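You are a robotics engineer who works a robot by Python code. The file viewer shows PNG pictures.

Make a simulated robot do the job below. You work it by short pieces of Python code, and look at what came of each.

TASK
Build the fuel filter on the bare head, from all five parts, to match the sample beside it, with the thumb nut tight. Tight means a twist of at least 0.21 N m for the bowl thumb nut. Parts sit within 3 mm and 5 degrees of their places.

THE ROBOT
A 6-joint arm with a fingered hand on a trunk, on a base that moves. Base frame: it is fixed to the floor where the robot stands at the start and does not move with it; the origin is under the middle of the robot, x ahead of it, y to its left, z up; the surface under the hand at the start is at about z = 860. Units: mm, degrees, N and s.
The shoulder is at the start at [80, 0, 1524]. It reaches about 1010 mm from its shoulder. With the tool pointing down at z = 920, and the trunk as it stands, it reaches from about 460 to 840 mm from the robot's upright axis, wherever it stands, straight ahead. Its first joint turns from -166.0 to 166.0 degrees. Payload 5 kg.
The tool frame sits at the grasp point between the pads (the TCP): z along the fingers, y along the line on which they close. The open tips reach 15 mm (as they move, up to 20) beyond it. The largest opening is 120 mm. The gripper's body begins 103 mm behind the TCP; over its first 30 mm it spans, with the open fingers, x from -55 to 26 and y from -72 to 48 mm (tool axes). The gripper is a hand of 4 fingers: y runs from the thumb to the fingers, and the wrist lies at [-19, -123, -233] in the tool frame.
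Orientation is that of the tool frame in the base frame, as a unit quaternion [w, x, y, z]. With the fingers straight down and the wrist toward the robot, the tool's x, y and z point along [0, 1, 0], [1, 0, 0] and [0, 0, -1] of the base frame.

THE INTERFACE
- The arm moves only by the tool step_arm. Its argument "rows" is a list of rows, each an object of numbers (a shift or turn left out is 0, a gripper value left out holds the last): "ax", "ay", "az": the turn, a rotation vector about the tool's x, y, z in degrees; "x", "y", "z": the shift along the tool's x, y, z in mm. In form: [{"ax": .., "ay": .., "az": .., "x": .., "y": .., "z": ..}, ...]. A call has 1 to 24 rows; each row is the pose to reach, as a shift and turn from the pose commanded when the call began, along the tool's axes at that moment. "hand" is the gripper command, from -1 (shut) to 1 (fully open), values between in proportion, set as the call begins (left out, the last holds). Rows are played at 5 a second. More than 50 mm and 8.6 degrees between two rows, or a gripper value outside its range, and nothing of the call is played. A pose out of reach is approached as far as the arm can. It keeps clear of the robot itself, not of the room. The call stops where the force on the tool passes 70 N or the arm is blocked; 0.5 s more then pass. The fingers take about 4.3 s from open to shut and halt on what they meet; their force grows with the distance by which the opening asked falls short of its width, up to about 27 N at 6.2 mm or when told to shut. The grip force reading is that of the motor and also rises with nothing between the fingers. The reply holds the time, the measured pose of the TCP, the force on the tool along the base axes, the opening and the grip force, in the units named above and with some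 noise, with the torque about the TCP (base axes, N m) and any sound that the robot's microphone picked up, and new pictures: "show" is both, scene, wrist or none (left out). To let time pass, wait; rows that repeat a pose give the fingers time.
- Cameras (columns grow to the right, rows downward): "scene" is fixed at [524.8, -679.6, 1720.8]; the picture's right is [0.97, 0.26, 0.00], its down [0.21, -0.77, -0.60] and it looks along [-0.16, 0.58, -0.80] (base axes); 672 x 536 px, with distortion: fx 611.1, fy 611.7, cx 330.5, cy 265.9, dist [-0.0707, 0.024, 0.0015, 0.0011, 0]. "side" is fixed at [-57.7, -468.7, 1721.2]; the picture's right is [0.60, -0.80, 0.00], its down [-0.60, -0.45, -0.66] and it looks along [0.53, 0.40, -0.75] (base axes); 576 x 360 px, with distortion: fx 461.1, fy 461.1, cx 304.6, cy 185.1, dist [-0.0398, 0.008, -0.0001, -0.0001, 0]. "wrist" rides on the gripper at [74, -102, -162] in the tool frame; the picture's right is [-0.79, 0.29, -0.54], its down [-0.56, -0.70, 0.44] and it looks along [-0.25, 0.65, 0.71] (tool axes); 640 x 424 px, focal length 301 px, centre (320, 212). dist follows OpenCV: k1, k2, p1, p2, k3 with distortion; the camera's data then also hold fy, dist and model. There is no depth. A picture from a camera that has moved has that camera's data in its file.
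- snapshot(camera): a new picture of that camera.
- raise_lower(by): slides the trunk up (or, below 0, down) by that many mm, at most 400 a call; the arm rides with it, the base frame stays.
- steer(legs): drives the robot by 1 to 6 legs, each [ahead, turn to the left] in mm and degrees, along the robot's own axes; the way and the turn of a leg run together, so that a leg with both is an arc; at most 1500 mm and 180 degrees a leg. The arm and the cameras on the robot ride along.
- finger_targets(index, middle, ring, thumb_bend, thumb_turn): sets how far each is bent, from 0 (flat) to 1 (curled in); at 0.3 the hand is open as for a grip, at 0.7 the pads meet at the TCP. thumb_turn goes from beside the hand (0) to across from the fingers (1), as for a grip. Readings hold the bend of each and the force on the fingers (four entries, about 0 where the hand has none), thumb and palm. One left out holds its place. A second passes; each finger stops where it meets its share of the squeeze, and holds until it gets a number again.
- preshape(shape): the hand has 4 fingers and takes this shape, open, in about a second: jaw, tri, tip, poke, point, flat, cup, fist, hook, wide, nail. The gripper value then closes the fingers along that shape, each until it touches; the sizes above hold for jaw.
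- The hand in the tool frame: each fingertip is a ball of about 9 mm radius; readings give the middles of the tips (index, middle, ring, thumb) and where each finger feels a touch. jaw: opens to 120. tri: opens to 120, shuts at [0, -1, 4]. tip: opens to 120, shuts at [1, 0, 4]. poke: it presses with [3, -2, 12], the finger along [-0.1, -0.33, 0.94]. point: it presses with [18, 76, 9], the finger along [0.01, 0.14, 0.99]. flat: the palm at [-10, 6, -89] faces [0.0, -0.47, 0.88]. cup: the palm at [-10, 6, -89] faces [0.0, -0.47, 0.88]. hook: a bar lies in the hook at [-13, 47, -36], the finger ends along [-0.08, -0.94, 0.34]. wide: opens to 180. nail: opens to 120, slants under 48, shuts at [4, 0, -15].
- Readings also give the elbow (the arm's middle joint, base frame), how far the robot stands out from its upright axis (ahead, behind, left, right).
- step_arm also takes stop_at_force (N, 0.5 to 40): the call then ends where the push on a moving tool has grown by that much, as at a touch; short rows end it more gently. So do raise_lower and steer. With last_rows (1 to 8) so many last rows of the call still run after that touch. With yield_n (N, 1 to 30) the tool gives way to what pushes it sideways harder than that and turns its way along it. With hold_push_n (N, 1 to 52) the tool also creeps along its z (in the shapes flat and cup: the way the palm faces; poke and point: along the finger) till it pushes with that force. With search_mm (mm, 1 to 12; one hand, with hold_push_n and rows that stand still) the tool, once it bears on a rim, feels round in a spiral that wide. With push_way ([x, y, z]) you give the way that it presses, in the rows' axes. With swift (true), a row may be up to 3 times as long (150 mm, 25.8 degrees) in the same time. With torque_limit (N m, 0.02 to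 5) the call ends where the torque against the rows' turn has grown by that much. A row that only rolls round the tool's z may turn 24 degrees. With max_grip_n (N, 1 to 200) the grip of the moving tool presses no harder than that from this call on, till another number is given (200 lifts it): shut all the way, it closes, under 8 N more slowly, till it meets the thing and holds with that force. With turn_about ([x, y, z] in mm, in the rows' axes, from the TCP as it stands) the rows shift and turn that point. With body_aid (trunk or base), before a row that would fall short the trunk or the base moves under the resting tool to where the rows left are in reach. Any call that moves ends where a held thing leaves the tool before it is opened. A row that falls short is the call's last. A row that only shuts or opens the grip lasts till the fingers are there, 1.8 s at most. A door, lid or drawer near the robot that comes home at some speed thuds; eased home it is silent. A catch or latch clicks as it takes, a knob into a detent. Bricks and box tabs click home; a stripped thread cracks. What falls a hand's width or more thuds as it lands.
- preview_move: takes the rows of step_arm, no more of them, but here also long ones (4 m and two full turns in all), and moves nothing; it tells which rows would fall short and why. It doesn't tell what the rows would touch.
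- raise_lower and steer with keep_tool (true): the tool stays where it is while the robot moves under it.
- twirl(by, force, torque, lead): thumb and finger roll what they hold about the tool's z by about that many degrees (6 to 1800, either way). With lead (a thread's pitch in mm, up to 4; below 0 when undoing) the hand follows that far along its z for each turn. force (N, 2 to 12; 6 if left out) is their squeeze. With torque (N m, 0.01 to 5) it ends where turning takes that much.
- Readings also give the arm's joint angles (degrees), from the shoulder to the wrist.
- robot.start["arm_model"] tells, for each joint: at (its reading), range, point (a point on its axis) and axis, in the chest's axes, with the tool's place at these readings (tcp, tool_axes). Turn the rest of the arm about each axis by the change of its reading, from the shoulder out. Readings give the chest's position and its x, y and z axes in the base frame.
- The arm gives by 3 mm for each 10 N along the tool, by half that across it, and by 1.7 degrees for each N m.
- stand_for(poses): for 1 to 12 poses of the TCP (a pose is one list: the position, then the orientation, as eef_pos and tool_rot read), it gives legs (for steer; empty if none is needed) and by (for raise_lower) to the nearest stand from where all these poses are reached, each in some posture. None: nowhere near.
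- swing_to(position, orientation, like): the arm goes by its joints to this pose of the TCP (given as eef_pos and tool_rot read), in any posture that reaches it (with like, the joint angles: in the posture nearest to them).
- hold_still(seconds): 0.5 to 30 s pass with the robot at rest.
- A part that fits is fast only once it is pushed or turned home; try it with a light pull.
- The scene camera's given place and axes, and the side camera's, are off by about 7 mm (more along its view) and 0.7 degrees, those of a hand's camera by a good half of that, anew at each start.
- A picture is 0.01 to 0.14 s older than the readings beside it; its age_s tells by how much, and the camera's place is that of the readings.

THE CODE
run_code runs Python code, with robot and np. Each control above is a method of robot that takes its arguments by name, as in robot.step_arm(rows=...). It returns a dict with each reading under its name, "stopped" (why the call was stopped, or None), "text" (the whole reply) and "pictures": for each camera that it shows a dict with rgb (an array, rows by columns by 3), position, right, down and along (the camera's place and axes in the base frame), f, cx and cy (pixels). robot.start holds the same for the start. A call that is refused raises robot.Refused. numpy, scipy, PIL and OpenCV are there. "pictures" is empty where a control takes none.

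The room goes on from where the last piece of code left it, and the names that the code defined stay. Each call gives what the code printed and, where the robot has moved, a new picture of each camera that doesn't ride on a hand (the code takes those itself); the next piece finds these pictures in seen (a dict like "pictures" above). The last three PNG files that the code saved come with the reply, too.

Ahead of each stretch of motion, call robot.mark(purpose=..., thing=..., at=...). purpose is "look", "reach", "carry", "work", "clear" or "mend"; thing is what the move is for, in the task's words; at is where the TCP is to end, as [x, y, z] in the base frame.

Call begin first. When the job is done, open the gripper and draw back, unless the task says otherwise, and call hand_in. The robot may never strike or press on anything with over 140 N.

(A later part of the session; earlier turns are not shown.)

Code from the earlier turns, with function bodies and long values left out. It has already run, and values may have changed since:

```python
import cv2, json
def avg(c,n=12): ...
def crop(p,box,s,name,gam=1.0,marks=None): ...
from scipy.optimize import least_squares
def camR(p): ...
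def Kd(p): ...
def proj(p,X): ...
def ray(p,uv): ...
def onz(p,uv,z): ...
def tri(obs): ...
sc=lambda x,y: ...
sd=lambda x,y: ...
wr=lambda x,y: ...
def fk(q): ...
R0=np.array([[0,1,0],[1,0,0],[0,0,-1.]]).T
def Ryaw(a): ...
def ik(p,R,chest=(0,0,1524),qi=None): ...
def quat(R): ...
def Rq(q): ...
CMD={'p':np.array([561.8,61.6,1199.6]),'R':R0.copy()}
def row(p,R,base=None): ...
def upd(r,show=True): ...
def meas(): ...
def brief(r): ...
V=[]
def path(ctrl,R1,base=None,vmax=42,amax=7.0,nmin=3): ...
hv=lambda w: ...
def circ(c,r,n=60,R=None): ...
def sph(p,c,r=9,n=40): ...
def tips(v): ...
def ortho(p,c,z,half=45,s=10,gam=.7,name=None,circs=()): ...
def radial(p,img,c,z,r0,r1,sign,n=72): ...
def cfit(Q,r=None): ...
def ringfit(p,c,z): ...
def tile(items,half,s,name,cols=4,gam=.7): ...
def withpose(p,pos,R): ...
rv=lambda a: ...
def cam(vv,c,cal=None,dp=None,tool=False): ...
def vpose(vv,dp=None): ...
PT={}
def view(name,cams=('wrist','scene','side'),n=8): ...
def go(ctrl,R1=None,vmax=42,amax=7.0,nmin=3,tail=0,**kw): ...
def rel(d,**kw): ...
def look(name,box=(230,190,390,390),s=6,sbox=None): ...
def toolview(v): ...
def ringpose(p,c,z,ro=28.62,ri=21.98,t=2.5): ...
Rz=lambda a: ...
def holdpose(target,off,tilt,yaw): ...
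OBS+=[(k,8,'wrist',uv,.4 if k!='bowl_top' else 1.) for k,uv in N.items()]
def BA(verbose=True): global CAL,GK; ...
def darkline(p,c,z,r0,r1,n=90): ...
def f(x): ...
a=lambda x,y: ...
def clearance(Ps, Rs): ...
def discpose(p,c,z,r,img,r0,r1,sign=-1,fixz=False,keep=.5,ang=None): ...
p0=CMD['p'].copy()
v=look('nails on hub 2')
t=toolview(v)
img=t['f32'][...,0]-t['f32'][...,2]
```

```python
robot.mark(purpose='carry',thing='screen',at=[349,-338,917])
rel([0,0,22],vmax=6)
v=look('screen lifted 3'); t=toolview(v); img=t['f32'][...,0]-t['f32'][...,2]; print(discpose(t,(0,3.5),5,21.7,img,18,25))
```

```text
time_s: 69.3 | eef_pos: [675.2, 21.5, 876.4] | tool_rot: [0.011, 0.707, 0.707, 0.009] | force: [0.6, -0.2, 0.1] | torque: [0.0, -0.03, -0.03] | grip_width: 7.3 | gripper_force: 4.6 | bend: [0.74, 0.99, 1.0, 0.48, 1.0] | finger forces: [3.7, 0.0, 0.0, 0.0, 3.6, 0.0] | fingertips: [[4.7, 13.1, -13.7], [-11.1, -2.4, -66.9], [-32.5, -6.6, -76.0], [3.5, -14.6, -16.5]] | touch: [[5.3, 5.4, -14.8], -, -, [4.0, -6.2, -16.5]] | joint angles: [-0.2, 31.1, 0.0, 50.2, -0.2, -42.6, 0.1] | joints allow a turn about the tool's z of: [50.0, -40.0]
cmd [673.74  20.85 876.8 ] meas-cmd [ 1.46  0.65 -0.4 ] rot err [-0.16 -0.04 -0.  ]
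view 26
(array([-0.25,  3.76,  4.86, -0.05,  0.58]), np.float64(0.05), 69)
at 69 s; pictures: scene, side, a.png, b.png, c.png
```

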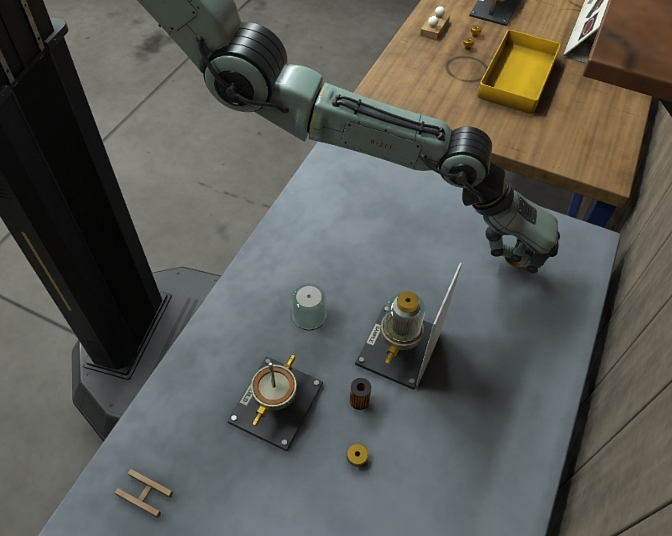

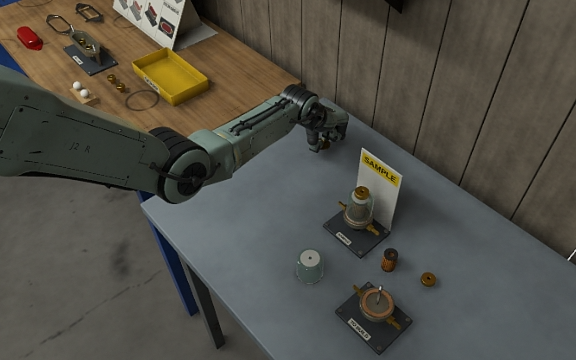

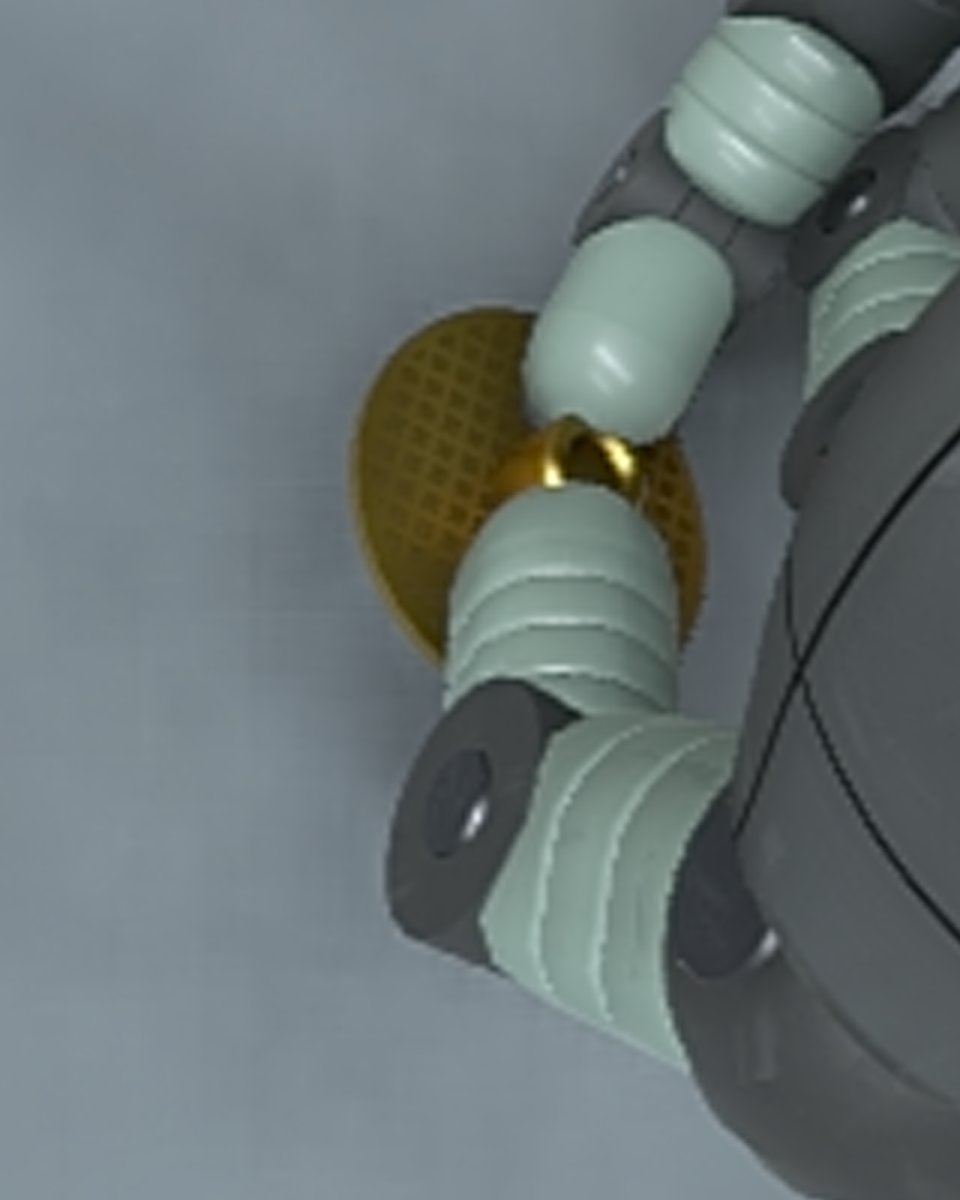

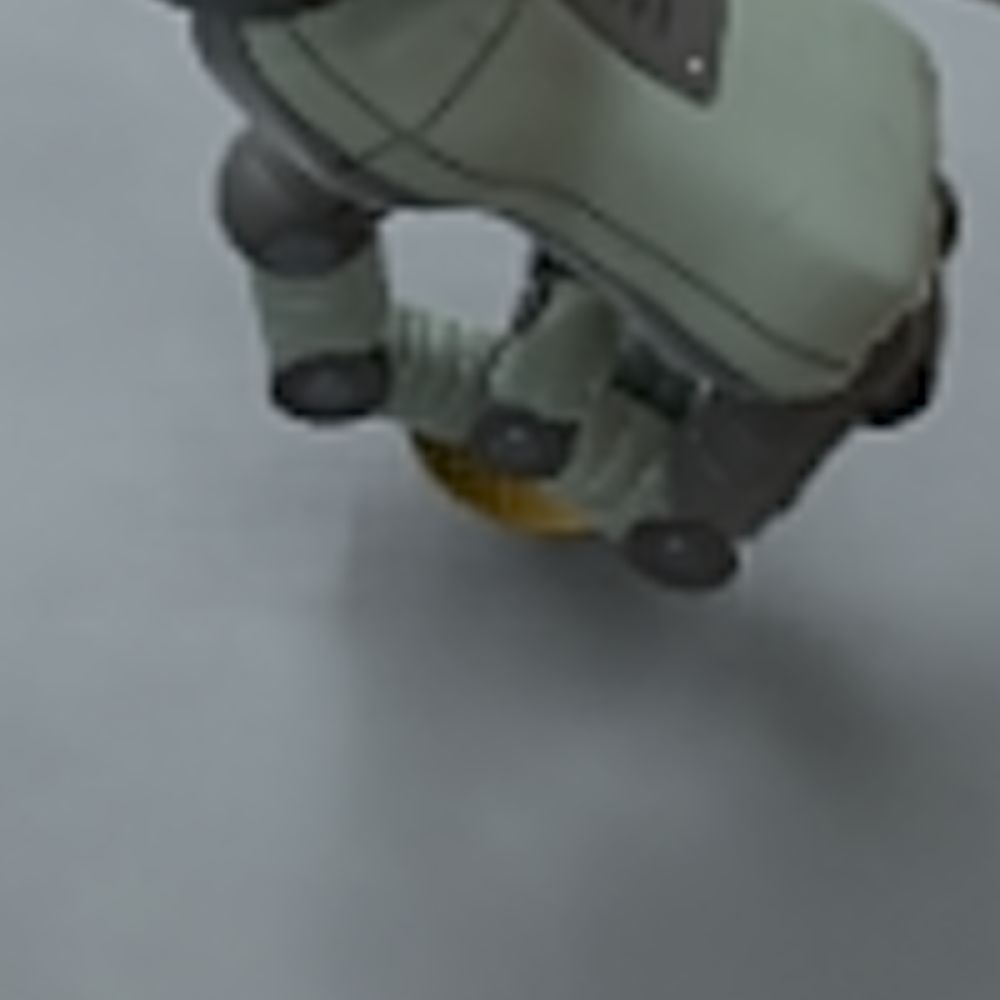

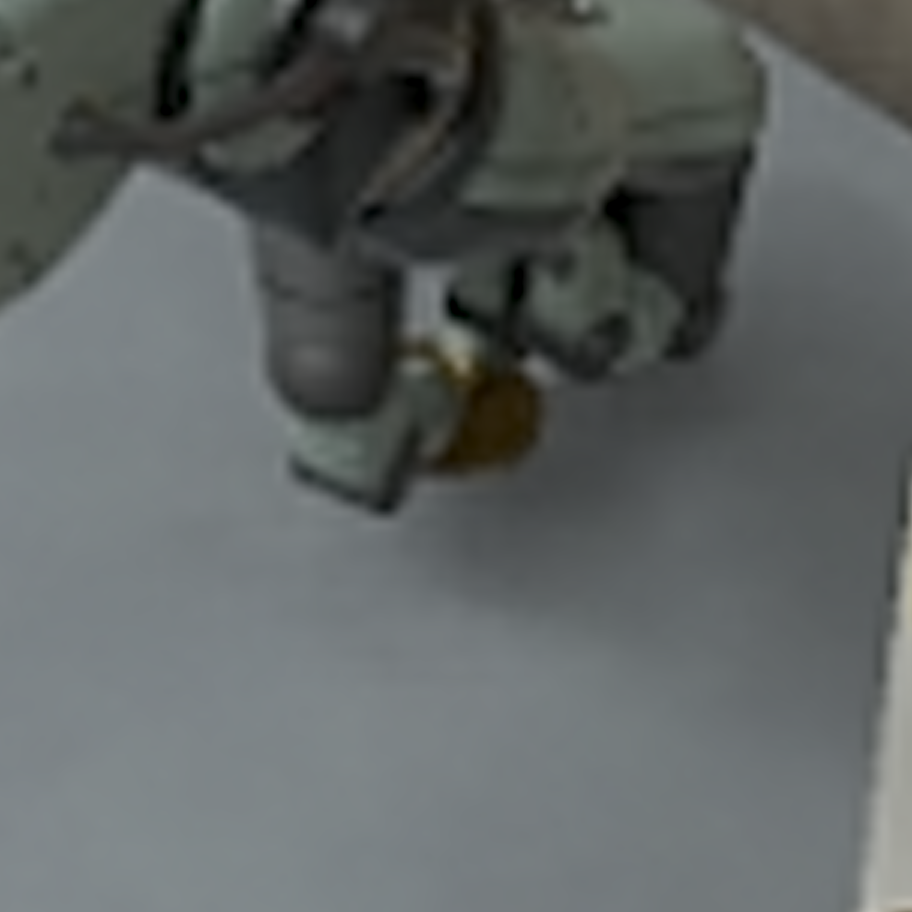

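```python
YAW=-60; OFF=[-.9,4.2,5.9]; TILT=[0,2.0]
p,R=holdpose([349.5,-334.8,1012],OFF,TILT,YAW)
ctrl=[[673,21,960],[480,10,1050],[395,-170,1070],p+[0,0,50],p]
Ps,Rs=path(ctrl,R,vmax=36); print(len(Ps),robot.preview_move(rows=[row(a,b) for a,b in zip(Ps,Rs)])['text']); cl=clearance(Ps,Rs); print(cl)
if cl.min()>25:
    go(ctrl,R,vmax=36)
    v=look('screen over stud'); t=toolview(v); img=t['f32'][...,0]-t['f32'][...,2]; print(discpose(t,(0,3.5),5,21.7,img,18,25))
    crop(v['wrist'],(0,0,640,424),2,'b.png',.8)
```

```text
22 every row is in reach
fingertips at the last pose, as now bent (base frame): [[358.0, -346.0, 1022.0], [335.0, -338.0, 1073.0], [314.0, -346.0, 1082.0], [343.0, -323.0, 1023.0]]
[110. 112. 116. 116. 112. 103.  89.  67.  49.  51.  49.  52.  54.  56.  57.  71.  93. 117. 137. 147. 148. 148.]
time_s: 74.2 | eef_pos: [347.3, -337.5, 1007.3] | tool_rot: [0.016, 0.965, 0.26, 0.005] | force: [-0.3, -0.6, -0.7] | torque: [0.0, 0.02, -0.01] | grip_width: 7.3 | gripper_force: 5.1 | bend: [0.74, 0.99, 1.0, 0.48, 1.0] | finger forces: [3.6, 0.0, 0.0, 0.0, 3.6, 0.0] | fingertips: [[4.7, 13.1, -13.7], [-11.1, -2.4, -66.9], [-32.5, -6.6, -76.0], [3.5, -14.6, -16.5]] | touch: [[5.2, 4.8, -14.8], -, -, [3.4, -5.4, -15.9]] | joint angles: [38.7, 2.1, 0.0, 114.3, -13.3, -79.7, 19.3] | joints allow a turn about the tool's z of: [70.0, -110.0]
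cmd [ 346.42 -337.86 1006.14] meas-cmd [0.88 0.36 1.16] rot err [ 0.11 -0.03  0.16]
view 27
(array([-0.49,  3.83,  4.94,  0.71,  1.21]), np.float64(0.08), 69)
at 74 s; pictures: scene, side, a.png, c.png, b.png
```

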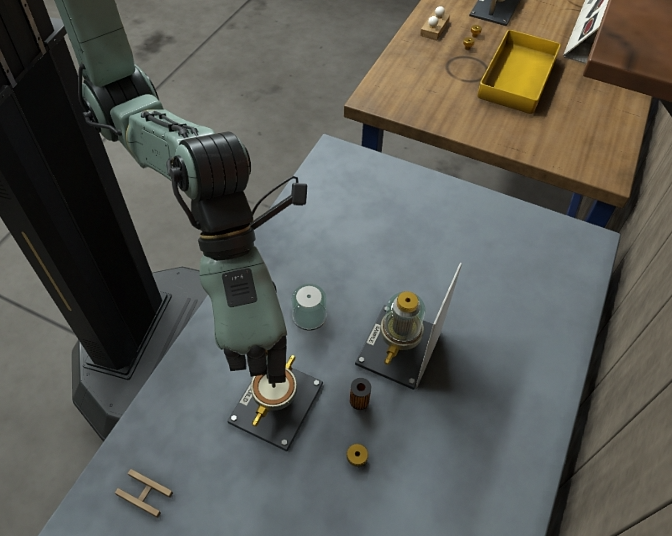

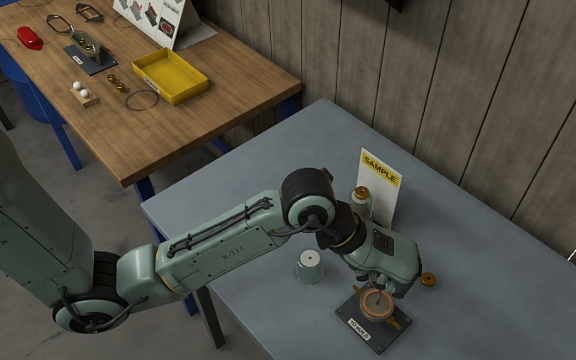

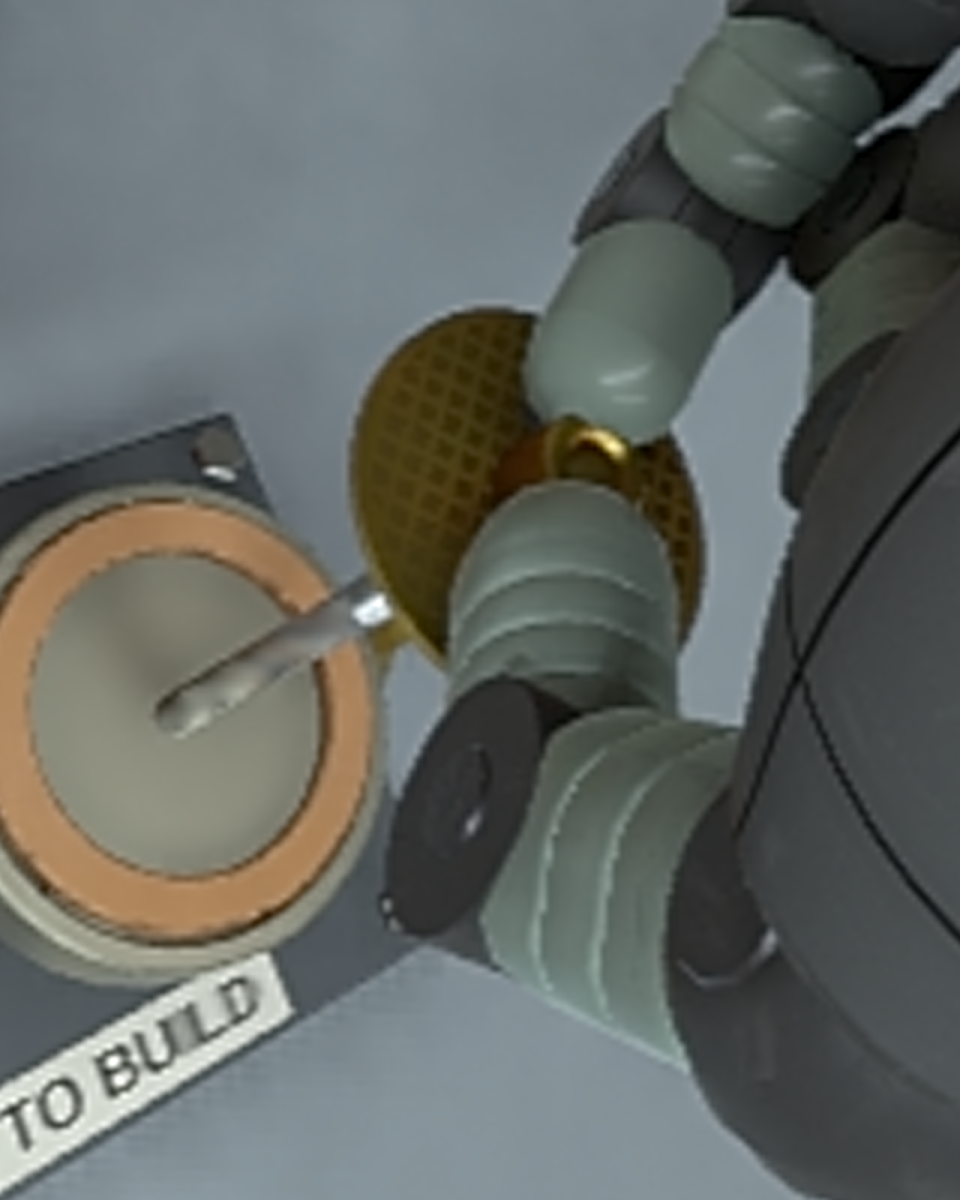

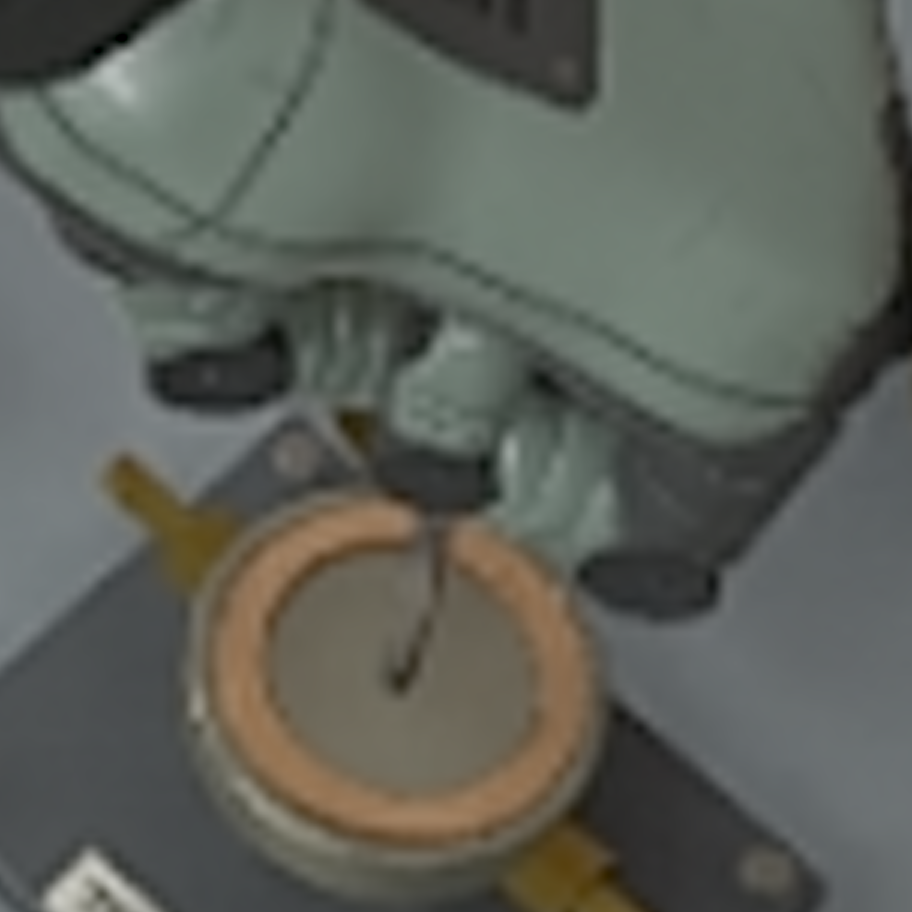

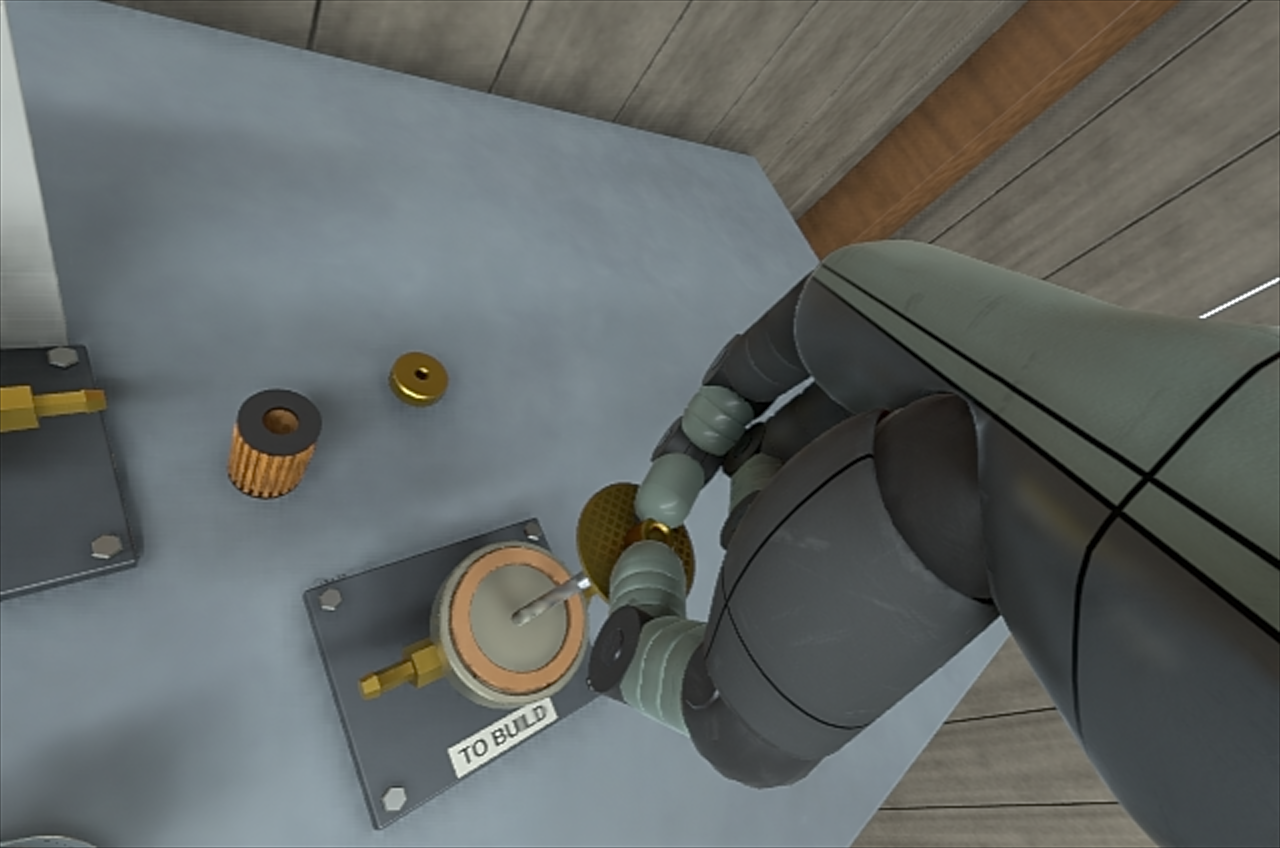

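```python
a6=lambda x,y:(230+(x+.5)/6-.5,190+(y+.5)/6-.5)
N27={'b1':wr(394.5,798),'b2':wr(331,599),'b3':wr(532,530.5),'sb4':wr(106,545),'sb3':wr(62,356),'elem_top':wr(280,421.5),'nut_top':wr(421,373),'stud_base':a6(180,714)}
N12={'b1':wr(385.5,774),'b2':wr(421,587),'sb4':wr(307,482),'sb3':wr(348,358),'sb1':wr(50,431),'elem_top':wr(448,439.5),'nut_top':wr(566.5,452.5),'s_nut':wr(219,204),'bowl_top':wr(79.5,688.5),'stud_base':wr(545.5,659)}
it=[(cam(V[26],'wrist'),uv,[uv]) for uv in N27.values()]+[(cam(V[11],'wrist'),uv,[uv]) for uv in N12.values()]
it+=[(V[8]['wrist'],uv,[uv]) for uv in(a6(521,535),a6(922,228))]+[(V[10]['wrist'],uv,[uv]) for uv in(a6(474,559),a6(848,277))]
tile(it,12,10,'a.png',cols=6)
GC={}
for i,c in[(11,'wrist'),(12,'wrist'),(27,'wrist'),(13,'scene'),(13,'side')]:
    w=cam(V[i-1],c); x,e=ringfit(w,(349.8,-335.3),923); GC[i,c]=proj(w,[x[0],x[1],923])[0]; print(i,c,x,e)
```

```text
11 wrist [ 350.9  -336.64   28.92   22.45    2.01] 0.1624036853380435
12 wrist [ 350.59 -335.86   29.11   22.17    0.76] 0.1027462357947666
27 wrist [ 349.83 -336.29   28.85   22.12    1.22] 0.0873041535760386
13 scene [ 349.62 -335.85   28.84   22.25    0.  ] 0.12456923062137548
13 side [ 350.41 -336.12   29.2    22.08    0.94] 0.18180938612768216
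at 74 s; pictures: a.png
```

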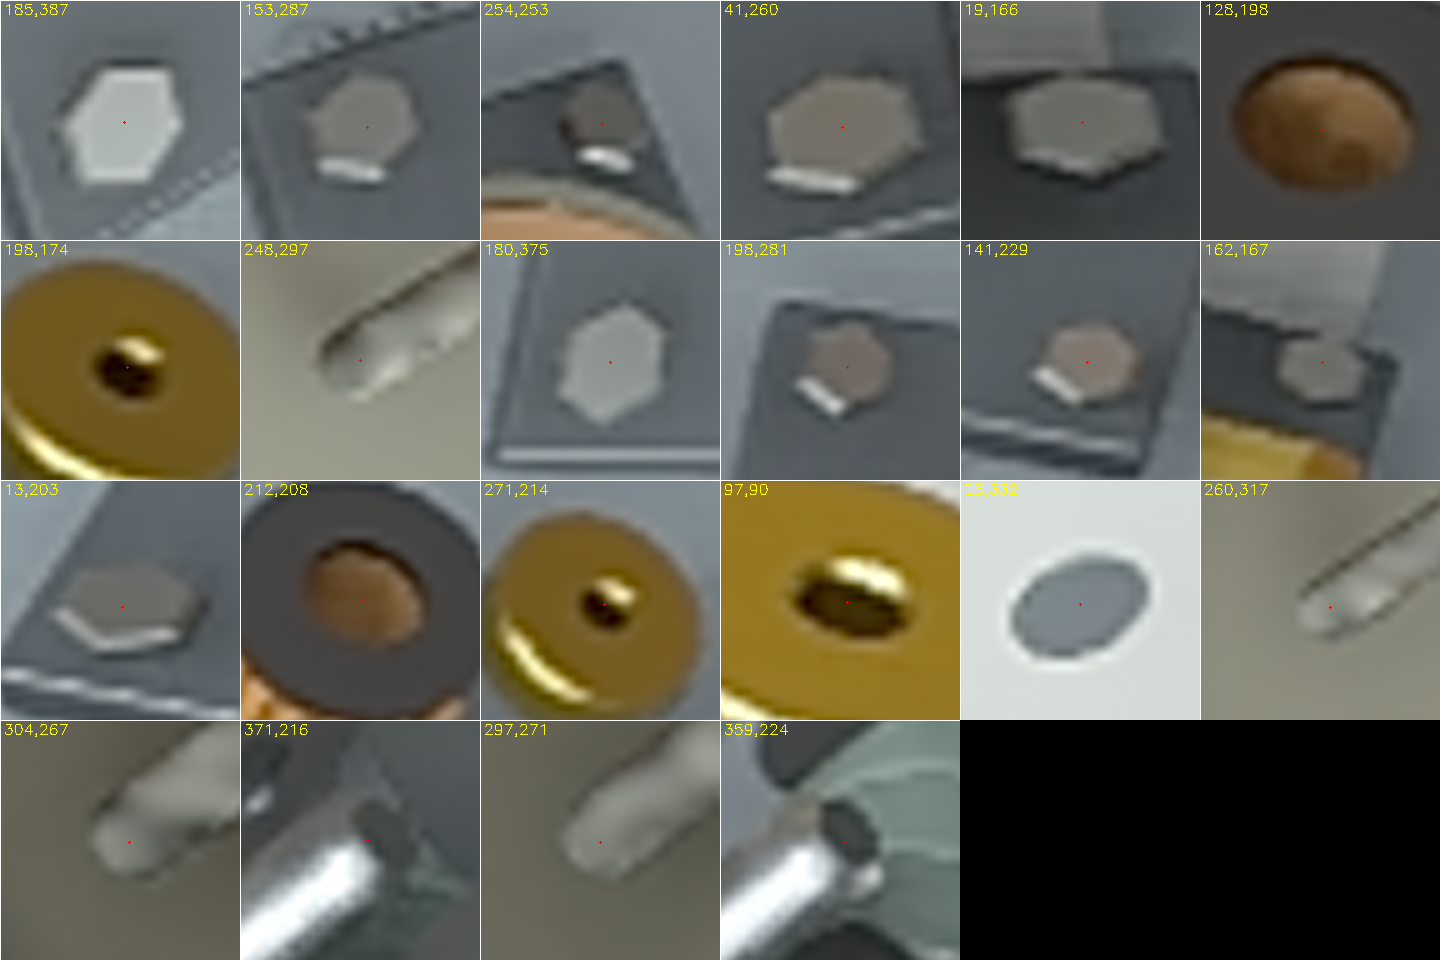

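```python
for D,adj in((N27,dict(b1=(0,.2),b2=(-.5,-.6),b3=(0,-.4),sb4=(0,-.2),sb3=(.2,-.5),elem_top=(.2,-.5))),(N12,dict(b1=(.3,.1),b2=(.2,-.5),sb4=(.4,0),sb3=(0,.7),sb1=(.4,-.5),elem_top=(.3,-.5),s_nut=(.4,-.5),bowl_top=(0,.3)))):
    for k in adj: D[k]=tuple(np.add(D[k],adj[k]))
OBS=[o if not(o[0].startswith('stud') and o[2]!='wrist') else (*o[:4],.9) for o in OBS]
OBS+=[(k,27,'wrist',uv,.3) for k,uv in N27.items()]+[(k,12,'wrist',uv,.3) for k,uv in N12.items()]
OBS+=[('stud_top',9,'wrist',(385.0,226.8),.5),('stud_top',11,'wrist',(371.5,234.8),.5),('stud_base',9,'wrist',a6(522,534),.5),('stud_base',11,'wrist',a6(475,558),.5)]
OBS+=[('gc',i if c=='wrist' else 0,c,tuple(uv),.25) for (i,c),uv in GC.items()]
BA()
```

```text
res stud_base 27 wrist [-0.9   0.12]
dp 0 [-0.4   0.11 -0.33  0.03  0.   -0.06]
dp 1 [ 0.27  0.01  0.13 -0.01 -0.06  0.01]
dp 2 [ 0.11  0.03 -0.23  0.01 -0.01  0.01]
dp 3 [-0.04 -0.04 -0.07 -0.   -0.    0.  ]
dp 4 [ 0.29 -0.09  0.44 -0.01 -0.01 -0.  ]
dp 7 [ 0. -0. -0.  0.  0. -0.]
dp 8 [ 0.07 -0.33  0.25  0.03  0.03  0.07]
dp 9 [ 0.02  0.18 -0.28 -0.01 -0.01  0.  ]
dp 11 [-0.31  0.13 -0.26 -0.01  0.01  0.  ]
dp 12 [-0.25 -0.42 -0.45 -0.06  0.04  0.01]
dp 27 [ 0.18  0.44  0.69  0.02 -0.02 -0.02]
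cal [-1.58  6.95  6.02  0.29 -0.36 -0.02 -4.48 -1.83  3.66 -0.29 -0.7   0.19  2.09 -4.29  0.29 -0.1  -0.01  0.25] 
gasket [536.33 -18.93 862.85  28.65  22.04   2.46]
b1 [ 317.5  -276.56  872.31]
b2 [ 400.55 -291.57  872.32]
b3 [ 382.26 -393.46  872.29]
b4 [ 299.2  -378.64  872.33]
bowl_top [ 354.43 -173.66  918.85]
corner [861.59 154.49 858.82]
elem_top [ 469.62 -297.82  908.29]
gc [ 349.97 -335.83  923.94]
nut_top [ 487.27 -383.68  875.93]
s_nut [ 507.84 -191.59  998.31]
sb1 [ 475.84 -132.7   872.33]
sb3 [ 539.76 -250.12  872.34]
sb4 [ 457.22 -235.24  872.34]
screen [673.35  23.75 861.48]
screen_top [673.36  23.75 871.44]
sign1 [ 568.39 -147.51 1050.83]
sign2 [ 548.78 -253.44 1050.55]
stud_base [ 349.66 -335.51  920.54]
stud_top [ 349.67 -335.5   988.78]
at 74 s; pictures: none, as the robot has not moved
```

```python
STUD=PT['stud_top'].copy(); DP=V[26]['dp'][:3].copy()
print(onz(toolview(V[26]),a6(590,462),15.3))
p,R=holdpose([STUD[0],STUD[1],992.5],[-.8,4.15,5.7],TILT,YAW)
go([p-DP],R,vmax=5,stop_at_force=2)
v=look('screen at tip')
def track(v,ref,pts_z=None,show=None):
    # translation of the hand in view v, found by matching plane patches with the adjusted view ref
    A=cam(ref,'wrist'); u=dict(v); u['dp']=np.r_[ref['dp']]
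    B=cam(u,'wrist'); obs=[]
    for k in pts_z or ['b1','b2','nut_top','elem_top','sb4','sb3']:
        X=PT[k]; q=proj(B,X)[0]
        if not(12<q[0]<628 and 12<q[1]<412): continue
        a,b=[cv2.GaussianBlur(cv2.cvtColor(ortho(C,X,X[2],half=h,s=8,gam=1),cv2.COLOR_RGB2GRAY).astype(np.float32),(0,0),2) for C,h in((A,8),(B,12))]
        m=cv2.matchTemplate(b,a,cv2.TM_CCOEFF_NORMED); j,i=np.unravel_index(m.argmax(),m.shape)
        if m.max()>.75: obs.append((k,proj(B,X+[(i-32)/8,-(j-32)/8,0])[0]))
    try:
        if 'gc' in USE:
            x,e=ringfit(B,PT['gc'],923); obs.append(('gc',proj(B,[x[0],x[1],923])[0]))
    except Exception as e: print(e)
    def f(d):
        C=cam(v,'wrist',dp=d); return np.r_[np.concatenate([(proj(C,PT[k])[0]-uv)/.25 for k,uv in obs]),(d-ref['dp'])/np.array([1.]*3+[.1]*3)]
    s=least_squares(f,ref['dp'],loss='soft_l1'); v['dp']=s.x; print('track',[k for k,_ in obs],s.x,'res',(s.fun[:-6]*.25).round(1)); return s.x
USE=['gc']
track(v,V[26])
t=toolview(v); img=t['f32'][...,0]-t['f32'][...,2]; print(discpose(t,(0,3.5),5,21.7,img,18,25))
def held(v,off):
    p,R=vpose(v); return p+R@R0.T@np.array(off,float)
print('disc-stud',held(v,[-.8,4.15,5.7])-STUD)
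w=cam(v,'wrist'); crop(w,(250,230,360,330),10,'b.png',.8,np.vstack([proj(w,circ([STUD[0],STUD[1],z],2.5,12)) for z in(920.5,940,960,988.8)]))
```

```text
[[ 0.73  4.48 15.3 ]]
time_s: 76.0 | eef_pos: [348.1, -337.8, 985.6] | tool_rot: [0.016, 0.965, 0.26, 0.005] | force: [-0.4, 0.8, 0.4] | torque: [0.01, -0.01, 0.01] | grip_width: 7.3 | gripper_force: 5.4 | bend: [0.74, 0.99, 1.0, 0.48, 1.0] | finger forces: [3.5, 0.1, 0.0, 0.0, 3.5, 0.0] | fingertips: [[4.7, 13.1, -13.7], [-11.1, -2.4, -66.9], [-32.5, -6.6, -76.0], [3.5, -14.6, -16.5]] | touch: [[4.8, 6.5, -15.5], -, -, [4.4, -6.3, -16.1]] | joint angles: [38.8, 1.3, 0.0, 111.7, -13.4, -76.3, 20.0] | joints allow a turn about the tool's z of: [80.0, -120.0]
cmd [ 346.39 -338.88  986.14] meas-cmd [ 1.71  1.08 -0.54] rot err [ 0.11 -0.03  0.16]
view 28
track ['b1', 'b2', 'nut_top', 'elem_top', 'sb4', 'sb3', 'gc'] [ 0.28  0.43  0.47  0.02  0.   -0.03] res [-0.1  0.  -0.1 -0.1  0.   0.   0.1 -0.1  0.1  0.1 -0.   0.   0.1 -0.1]
(array([-1.16,  4.03,  5.7 ,  1.27,  0.56]), np.float64(0.06), 65)
disc-stud [ 0.1  -0.01  3.5 ]
at 76 s; pictures: scene, side, a.png, c.png, b.png
```

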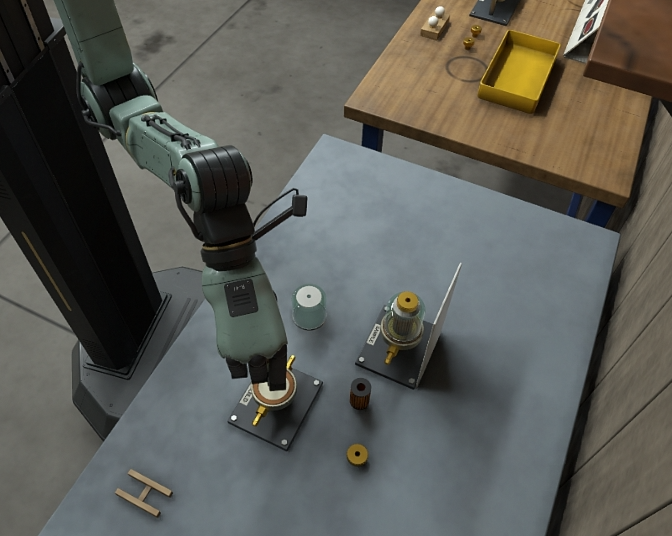

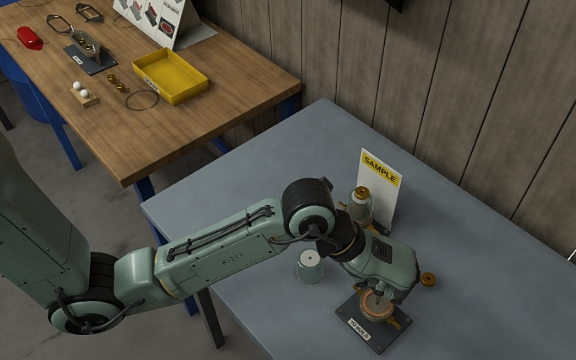

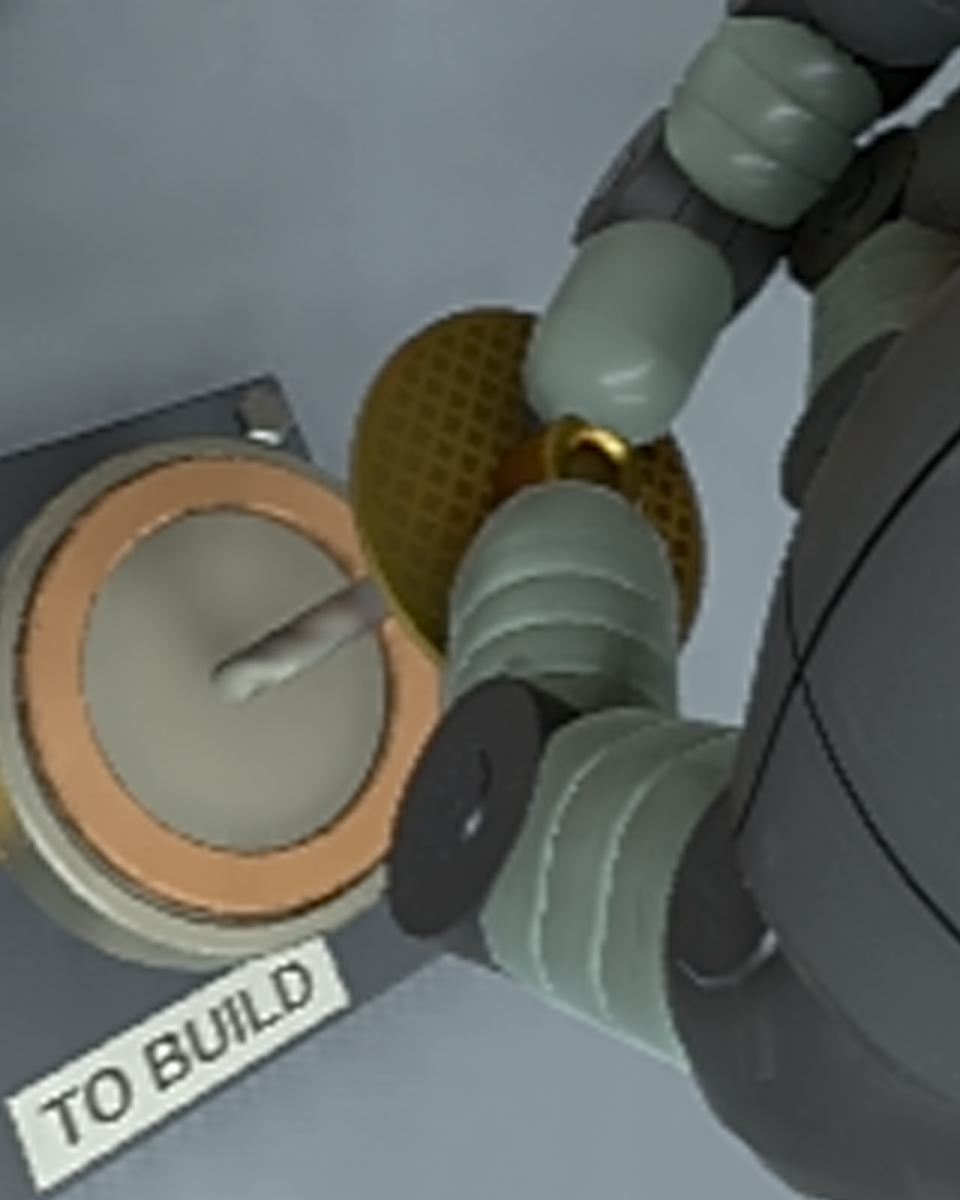

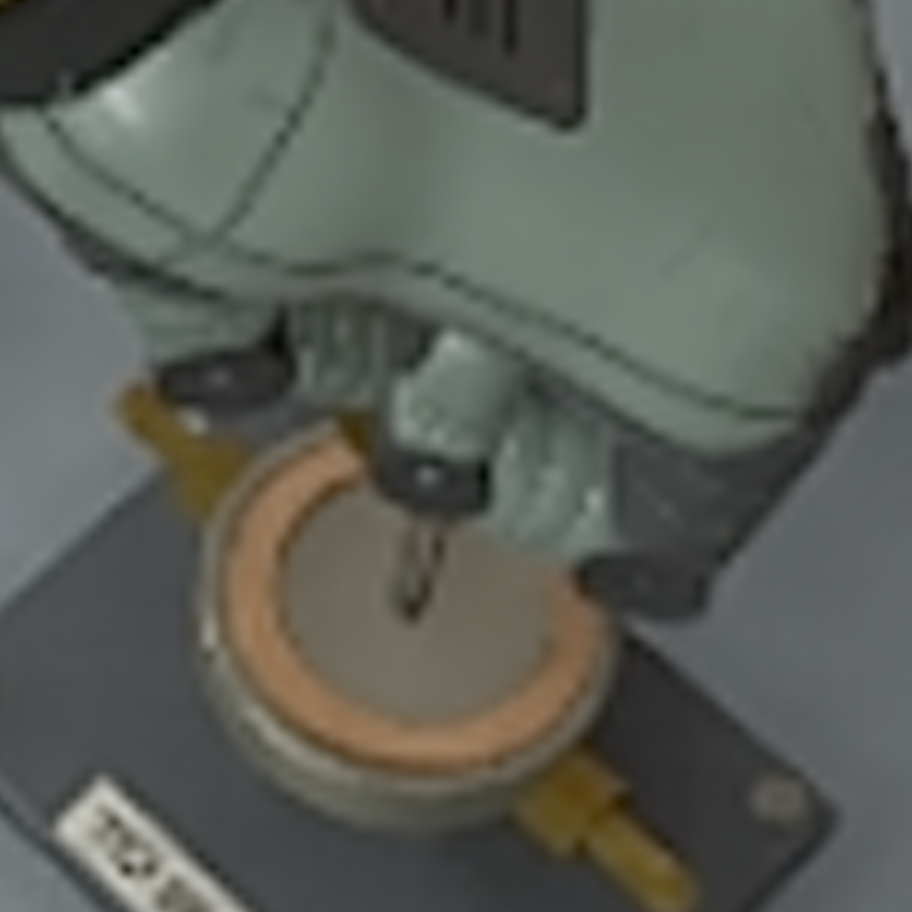

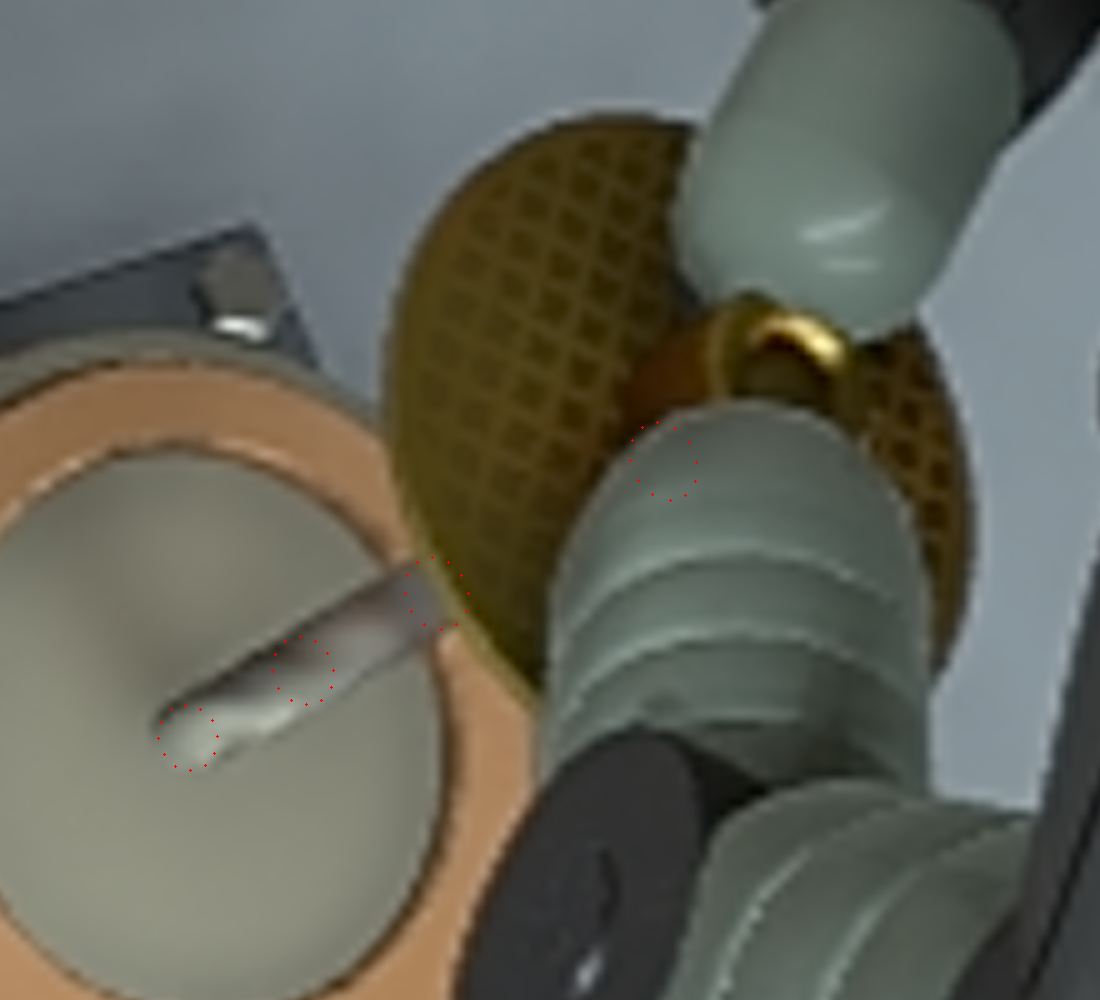

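```python
r=rel([.3,0,-17],vmax=1.3,stop_at_force=2)
if not r['stopped']:
    v=view('screen on stud',cams=('wrist',)); t=toolview(v); img=t['f32'][...,0]-t['f32'][...,2]; print(discpose(t,(0,3.5),5,21.7,img,18,25))
else: v=view('screen stop',cams=('wrist',))
track(v,V[26]); print('disc-stud',held(v,[-.8,4.15,5.7])-STUD)
crop(v['wrist'],(250,230,360,330),10,'b.png',.8)
```

```text
time_s: 77.8 | eef_pos: [347.9, -338.0, 982.6] | tool_rot: [0.016, 0.965, 0.26, 0.005] | force: [0.6, -0.2, 0.2] | torque: [-0.03, -0.04, -0.01] | grip_width: 7.2 | gripper_force: 4.8 | bend: [0.74, 0.99, 1.0, 0.48, 1.0] | finger forces: [3.7, 0.0, 0.1, 0.0, 3.7, 0.1] | fingertips: [[4.9, 11.9, -15.8], [-11.1, -2.4, -66.9], [-32.5, -6.6, -76.0], [3.5, -14.6, -16.5]] | touch: [[4.8, 5.9, -15.0], -, -, [4.1, -5.9, -15.2]] | joint angles: [38.7, 1.1, 0.0, 111.1, -13.5, -75.6, 20.3] | joints allow a turn about the tool's z of: [80.0, -120.0] | stopped in row 7: the force on the tool changed by as much as was asked; the commanded pose now lies on the row's line, as far along as the tool got
STOP
cmd [ 346.45 -338.88  982.59] meas-cmd [1.45 0.88 0.01] rot err [ 0.11 -0.03  0.16]
view 29
track ['b1', 'b2', 'nut_top', 'elem_top', 'sb4', 'sb3', 'gc'] [ 0.67  0.52 -0.15  0.01  0.01 -0.05] res [-0.1  0.1 -0.1  0.  -0.1 -0.  -0.1 -0.1  0.2  0.2  0.1 -0.1  0.1 -0.1]
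disc-stud [ 0.56  0.08 -0.67]
at 78 s; pictures: scene, side, b.png
```

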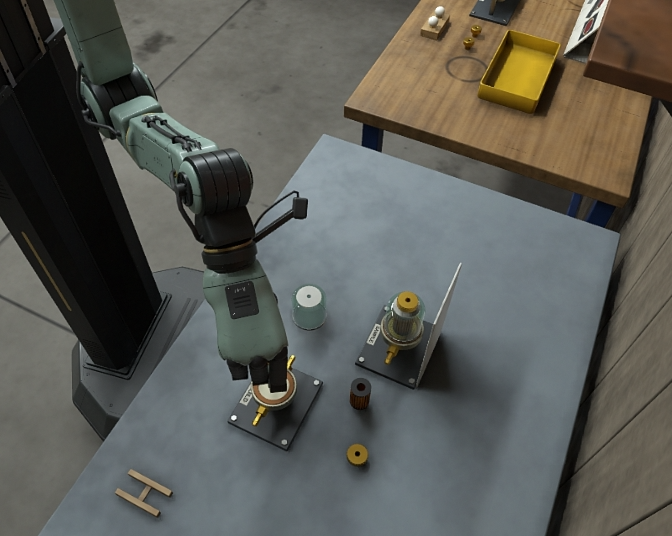

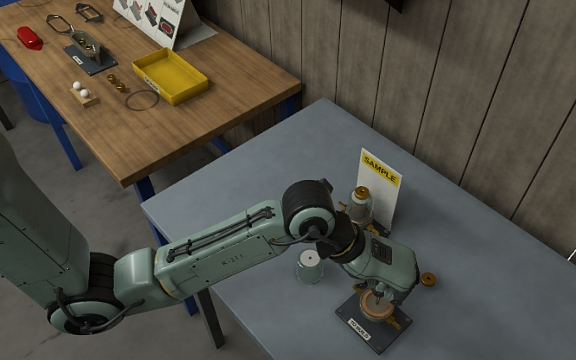

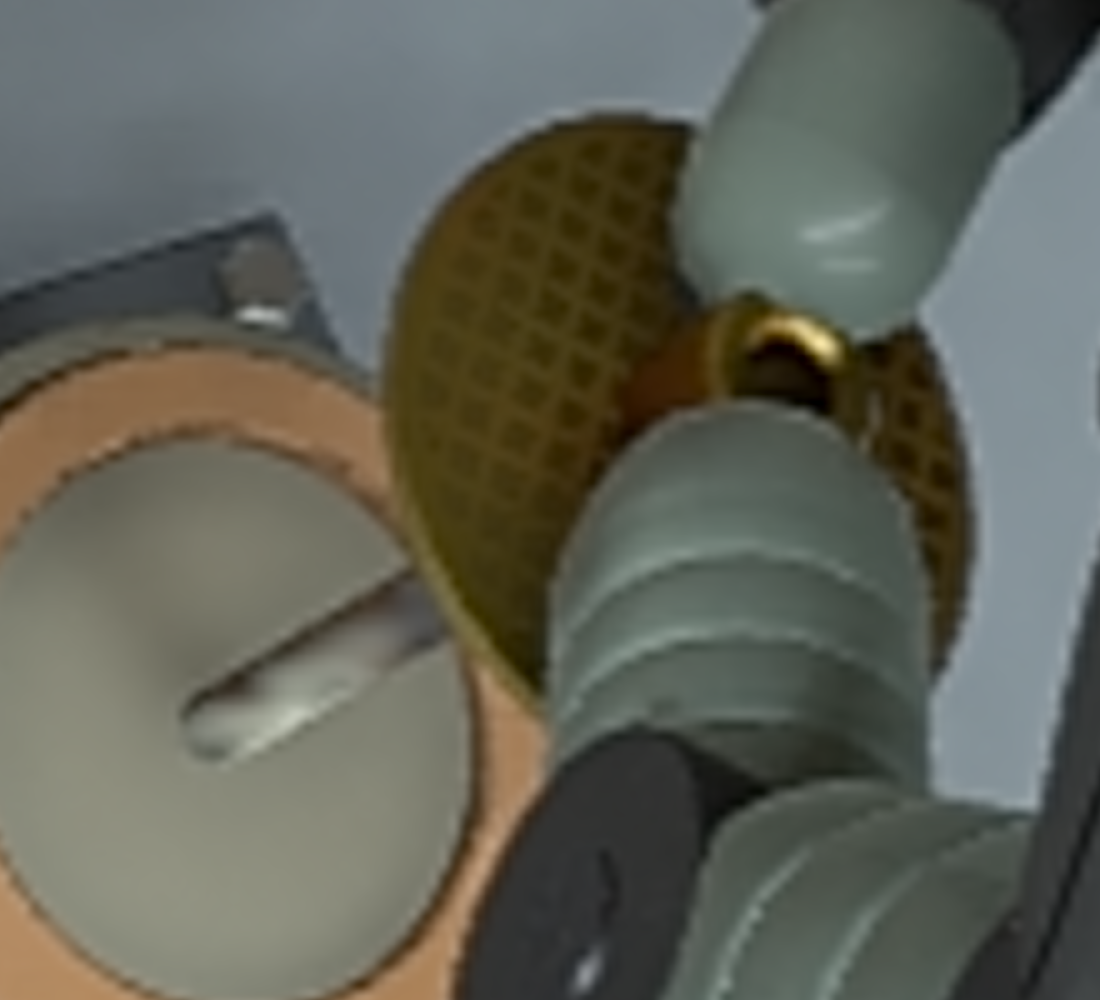

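```python
p0=CMD['p'].copy()
r=go([p0+[-.6,-.8,0],p0+[-.6,-.8,-1],p0+[-.6,-.8,-14]],vmax=1.3,stop_at_force=2.5)
v=view('screen try2',cams=('wrist',)); t=toolview(v); img=t['f32'][...,0]-t['f32'][...,2]; print(discpose(t,(0,3.5),5,21.7,img,18,25))
track(v,V[26]); print('disc-stud',held(v,[-.8,4.15,5.7])-STUD)
crop(v['wrist'],(250,230,360,330),10,'b.png',.8)
```

```text
time_s: 81.1 | eef_pos: [348.5, -338.9, 967.0] | tool_rot: [0.017, 0.965, 0.26, 0.006] | force: [0.1, 0.8, -0.1] | torque: [0.0, 0.02, 0.02] | grip_width: 7.2 | gripper_force: 5.2 | bend: [0.74, 0.99, 1.0, 0.48, 1.0] | finger forces: [3.6, 0.0, 0.0, 0.0, 4.3, 0.0] | fingertips: [[4.9, 11.9, -15.8], [-11.1, -2.4, -66.9], [-32.7, -6.7, -75.9], [2.9, -14.9, -17.2]] | touch: [[5.0, 4.7, -15.0], -, -, [3.7, -6.9, -15.7]] | joint angles: [38.8, 0.7, 0.0, 109.2, -13.6, -73.3, 20.7] | joints allow a turn about the tool's z of: [80.0, -130.0]
cmd [ 345.85 -339.68  968.59] meas-cmd [ 2.65  0.78 -1.59] rot err [ 0.03 -0.17  0.16]
view 30
(array([-1.49,  4.1 ,  5.56,  1.81,  0.05]), np.float64(0.06), 67)
track ['b1', 'b2', 'nut_top', 'elem_top', 'sb4', 'sb3', 'gc'] [ 1.    0.53  0.36  0.03 -0.01 -0.04] res [-0.1  0.1 -0.1 -0.1 -0.1 -0.   0.1  0.  -0.   0.2  0.1 -0.   0.1 -0.1]
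disc-stud [  0.28  -0.72 -14.17]
at 81 s; pictures: scene, side, b.png
```

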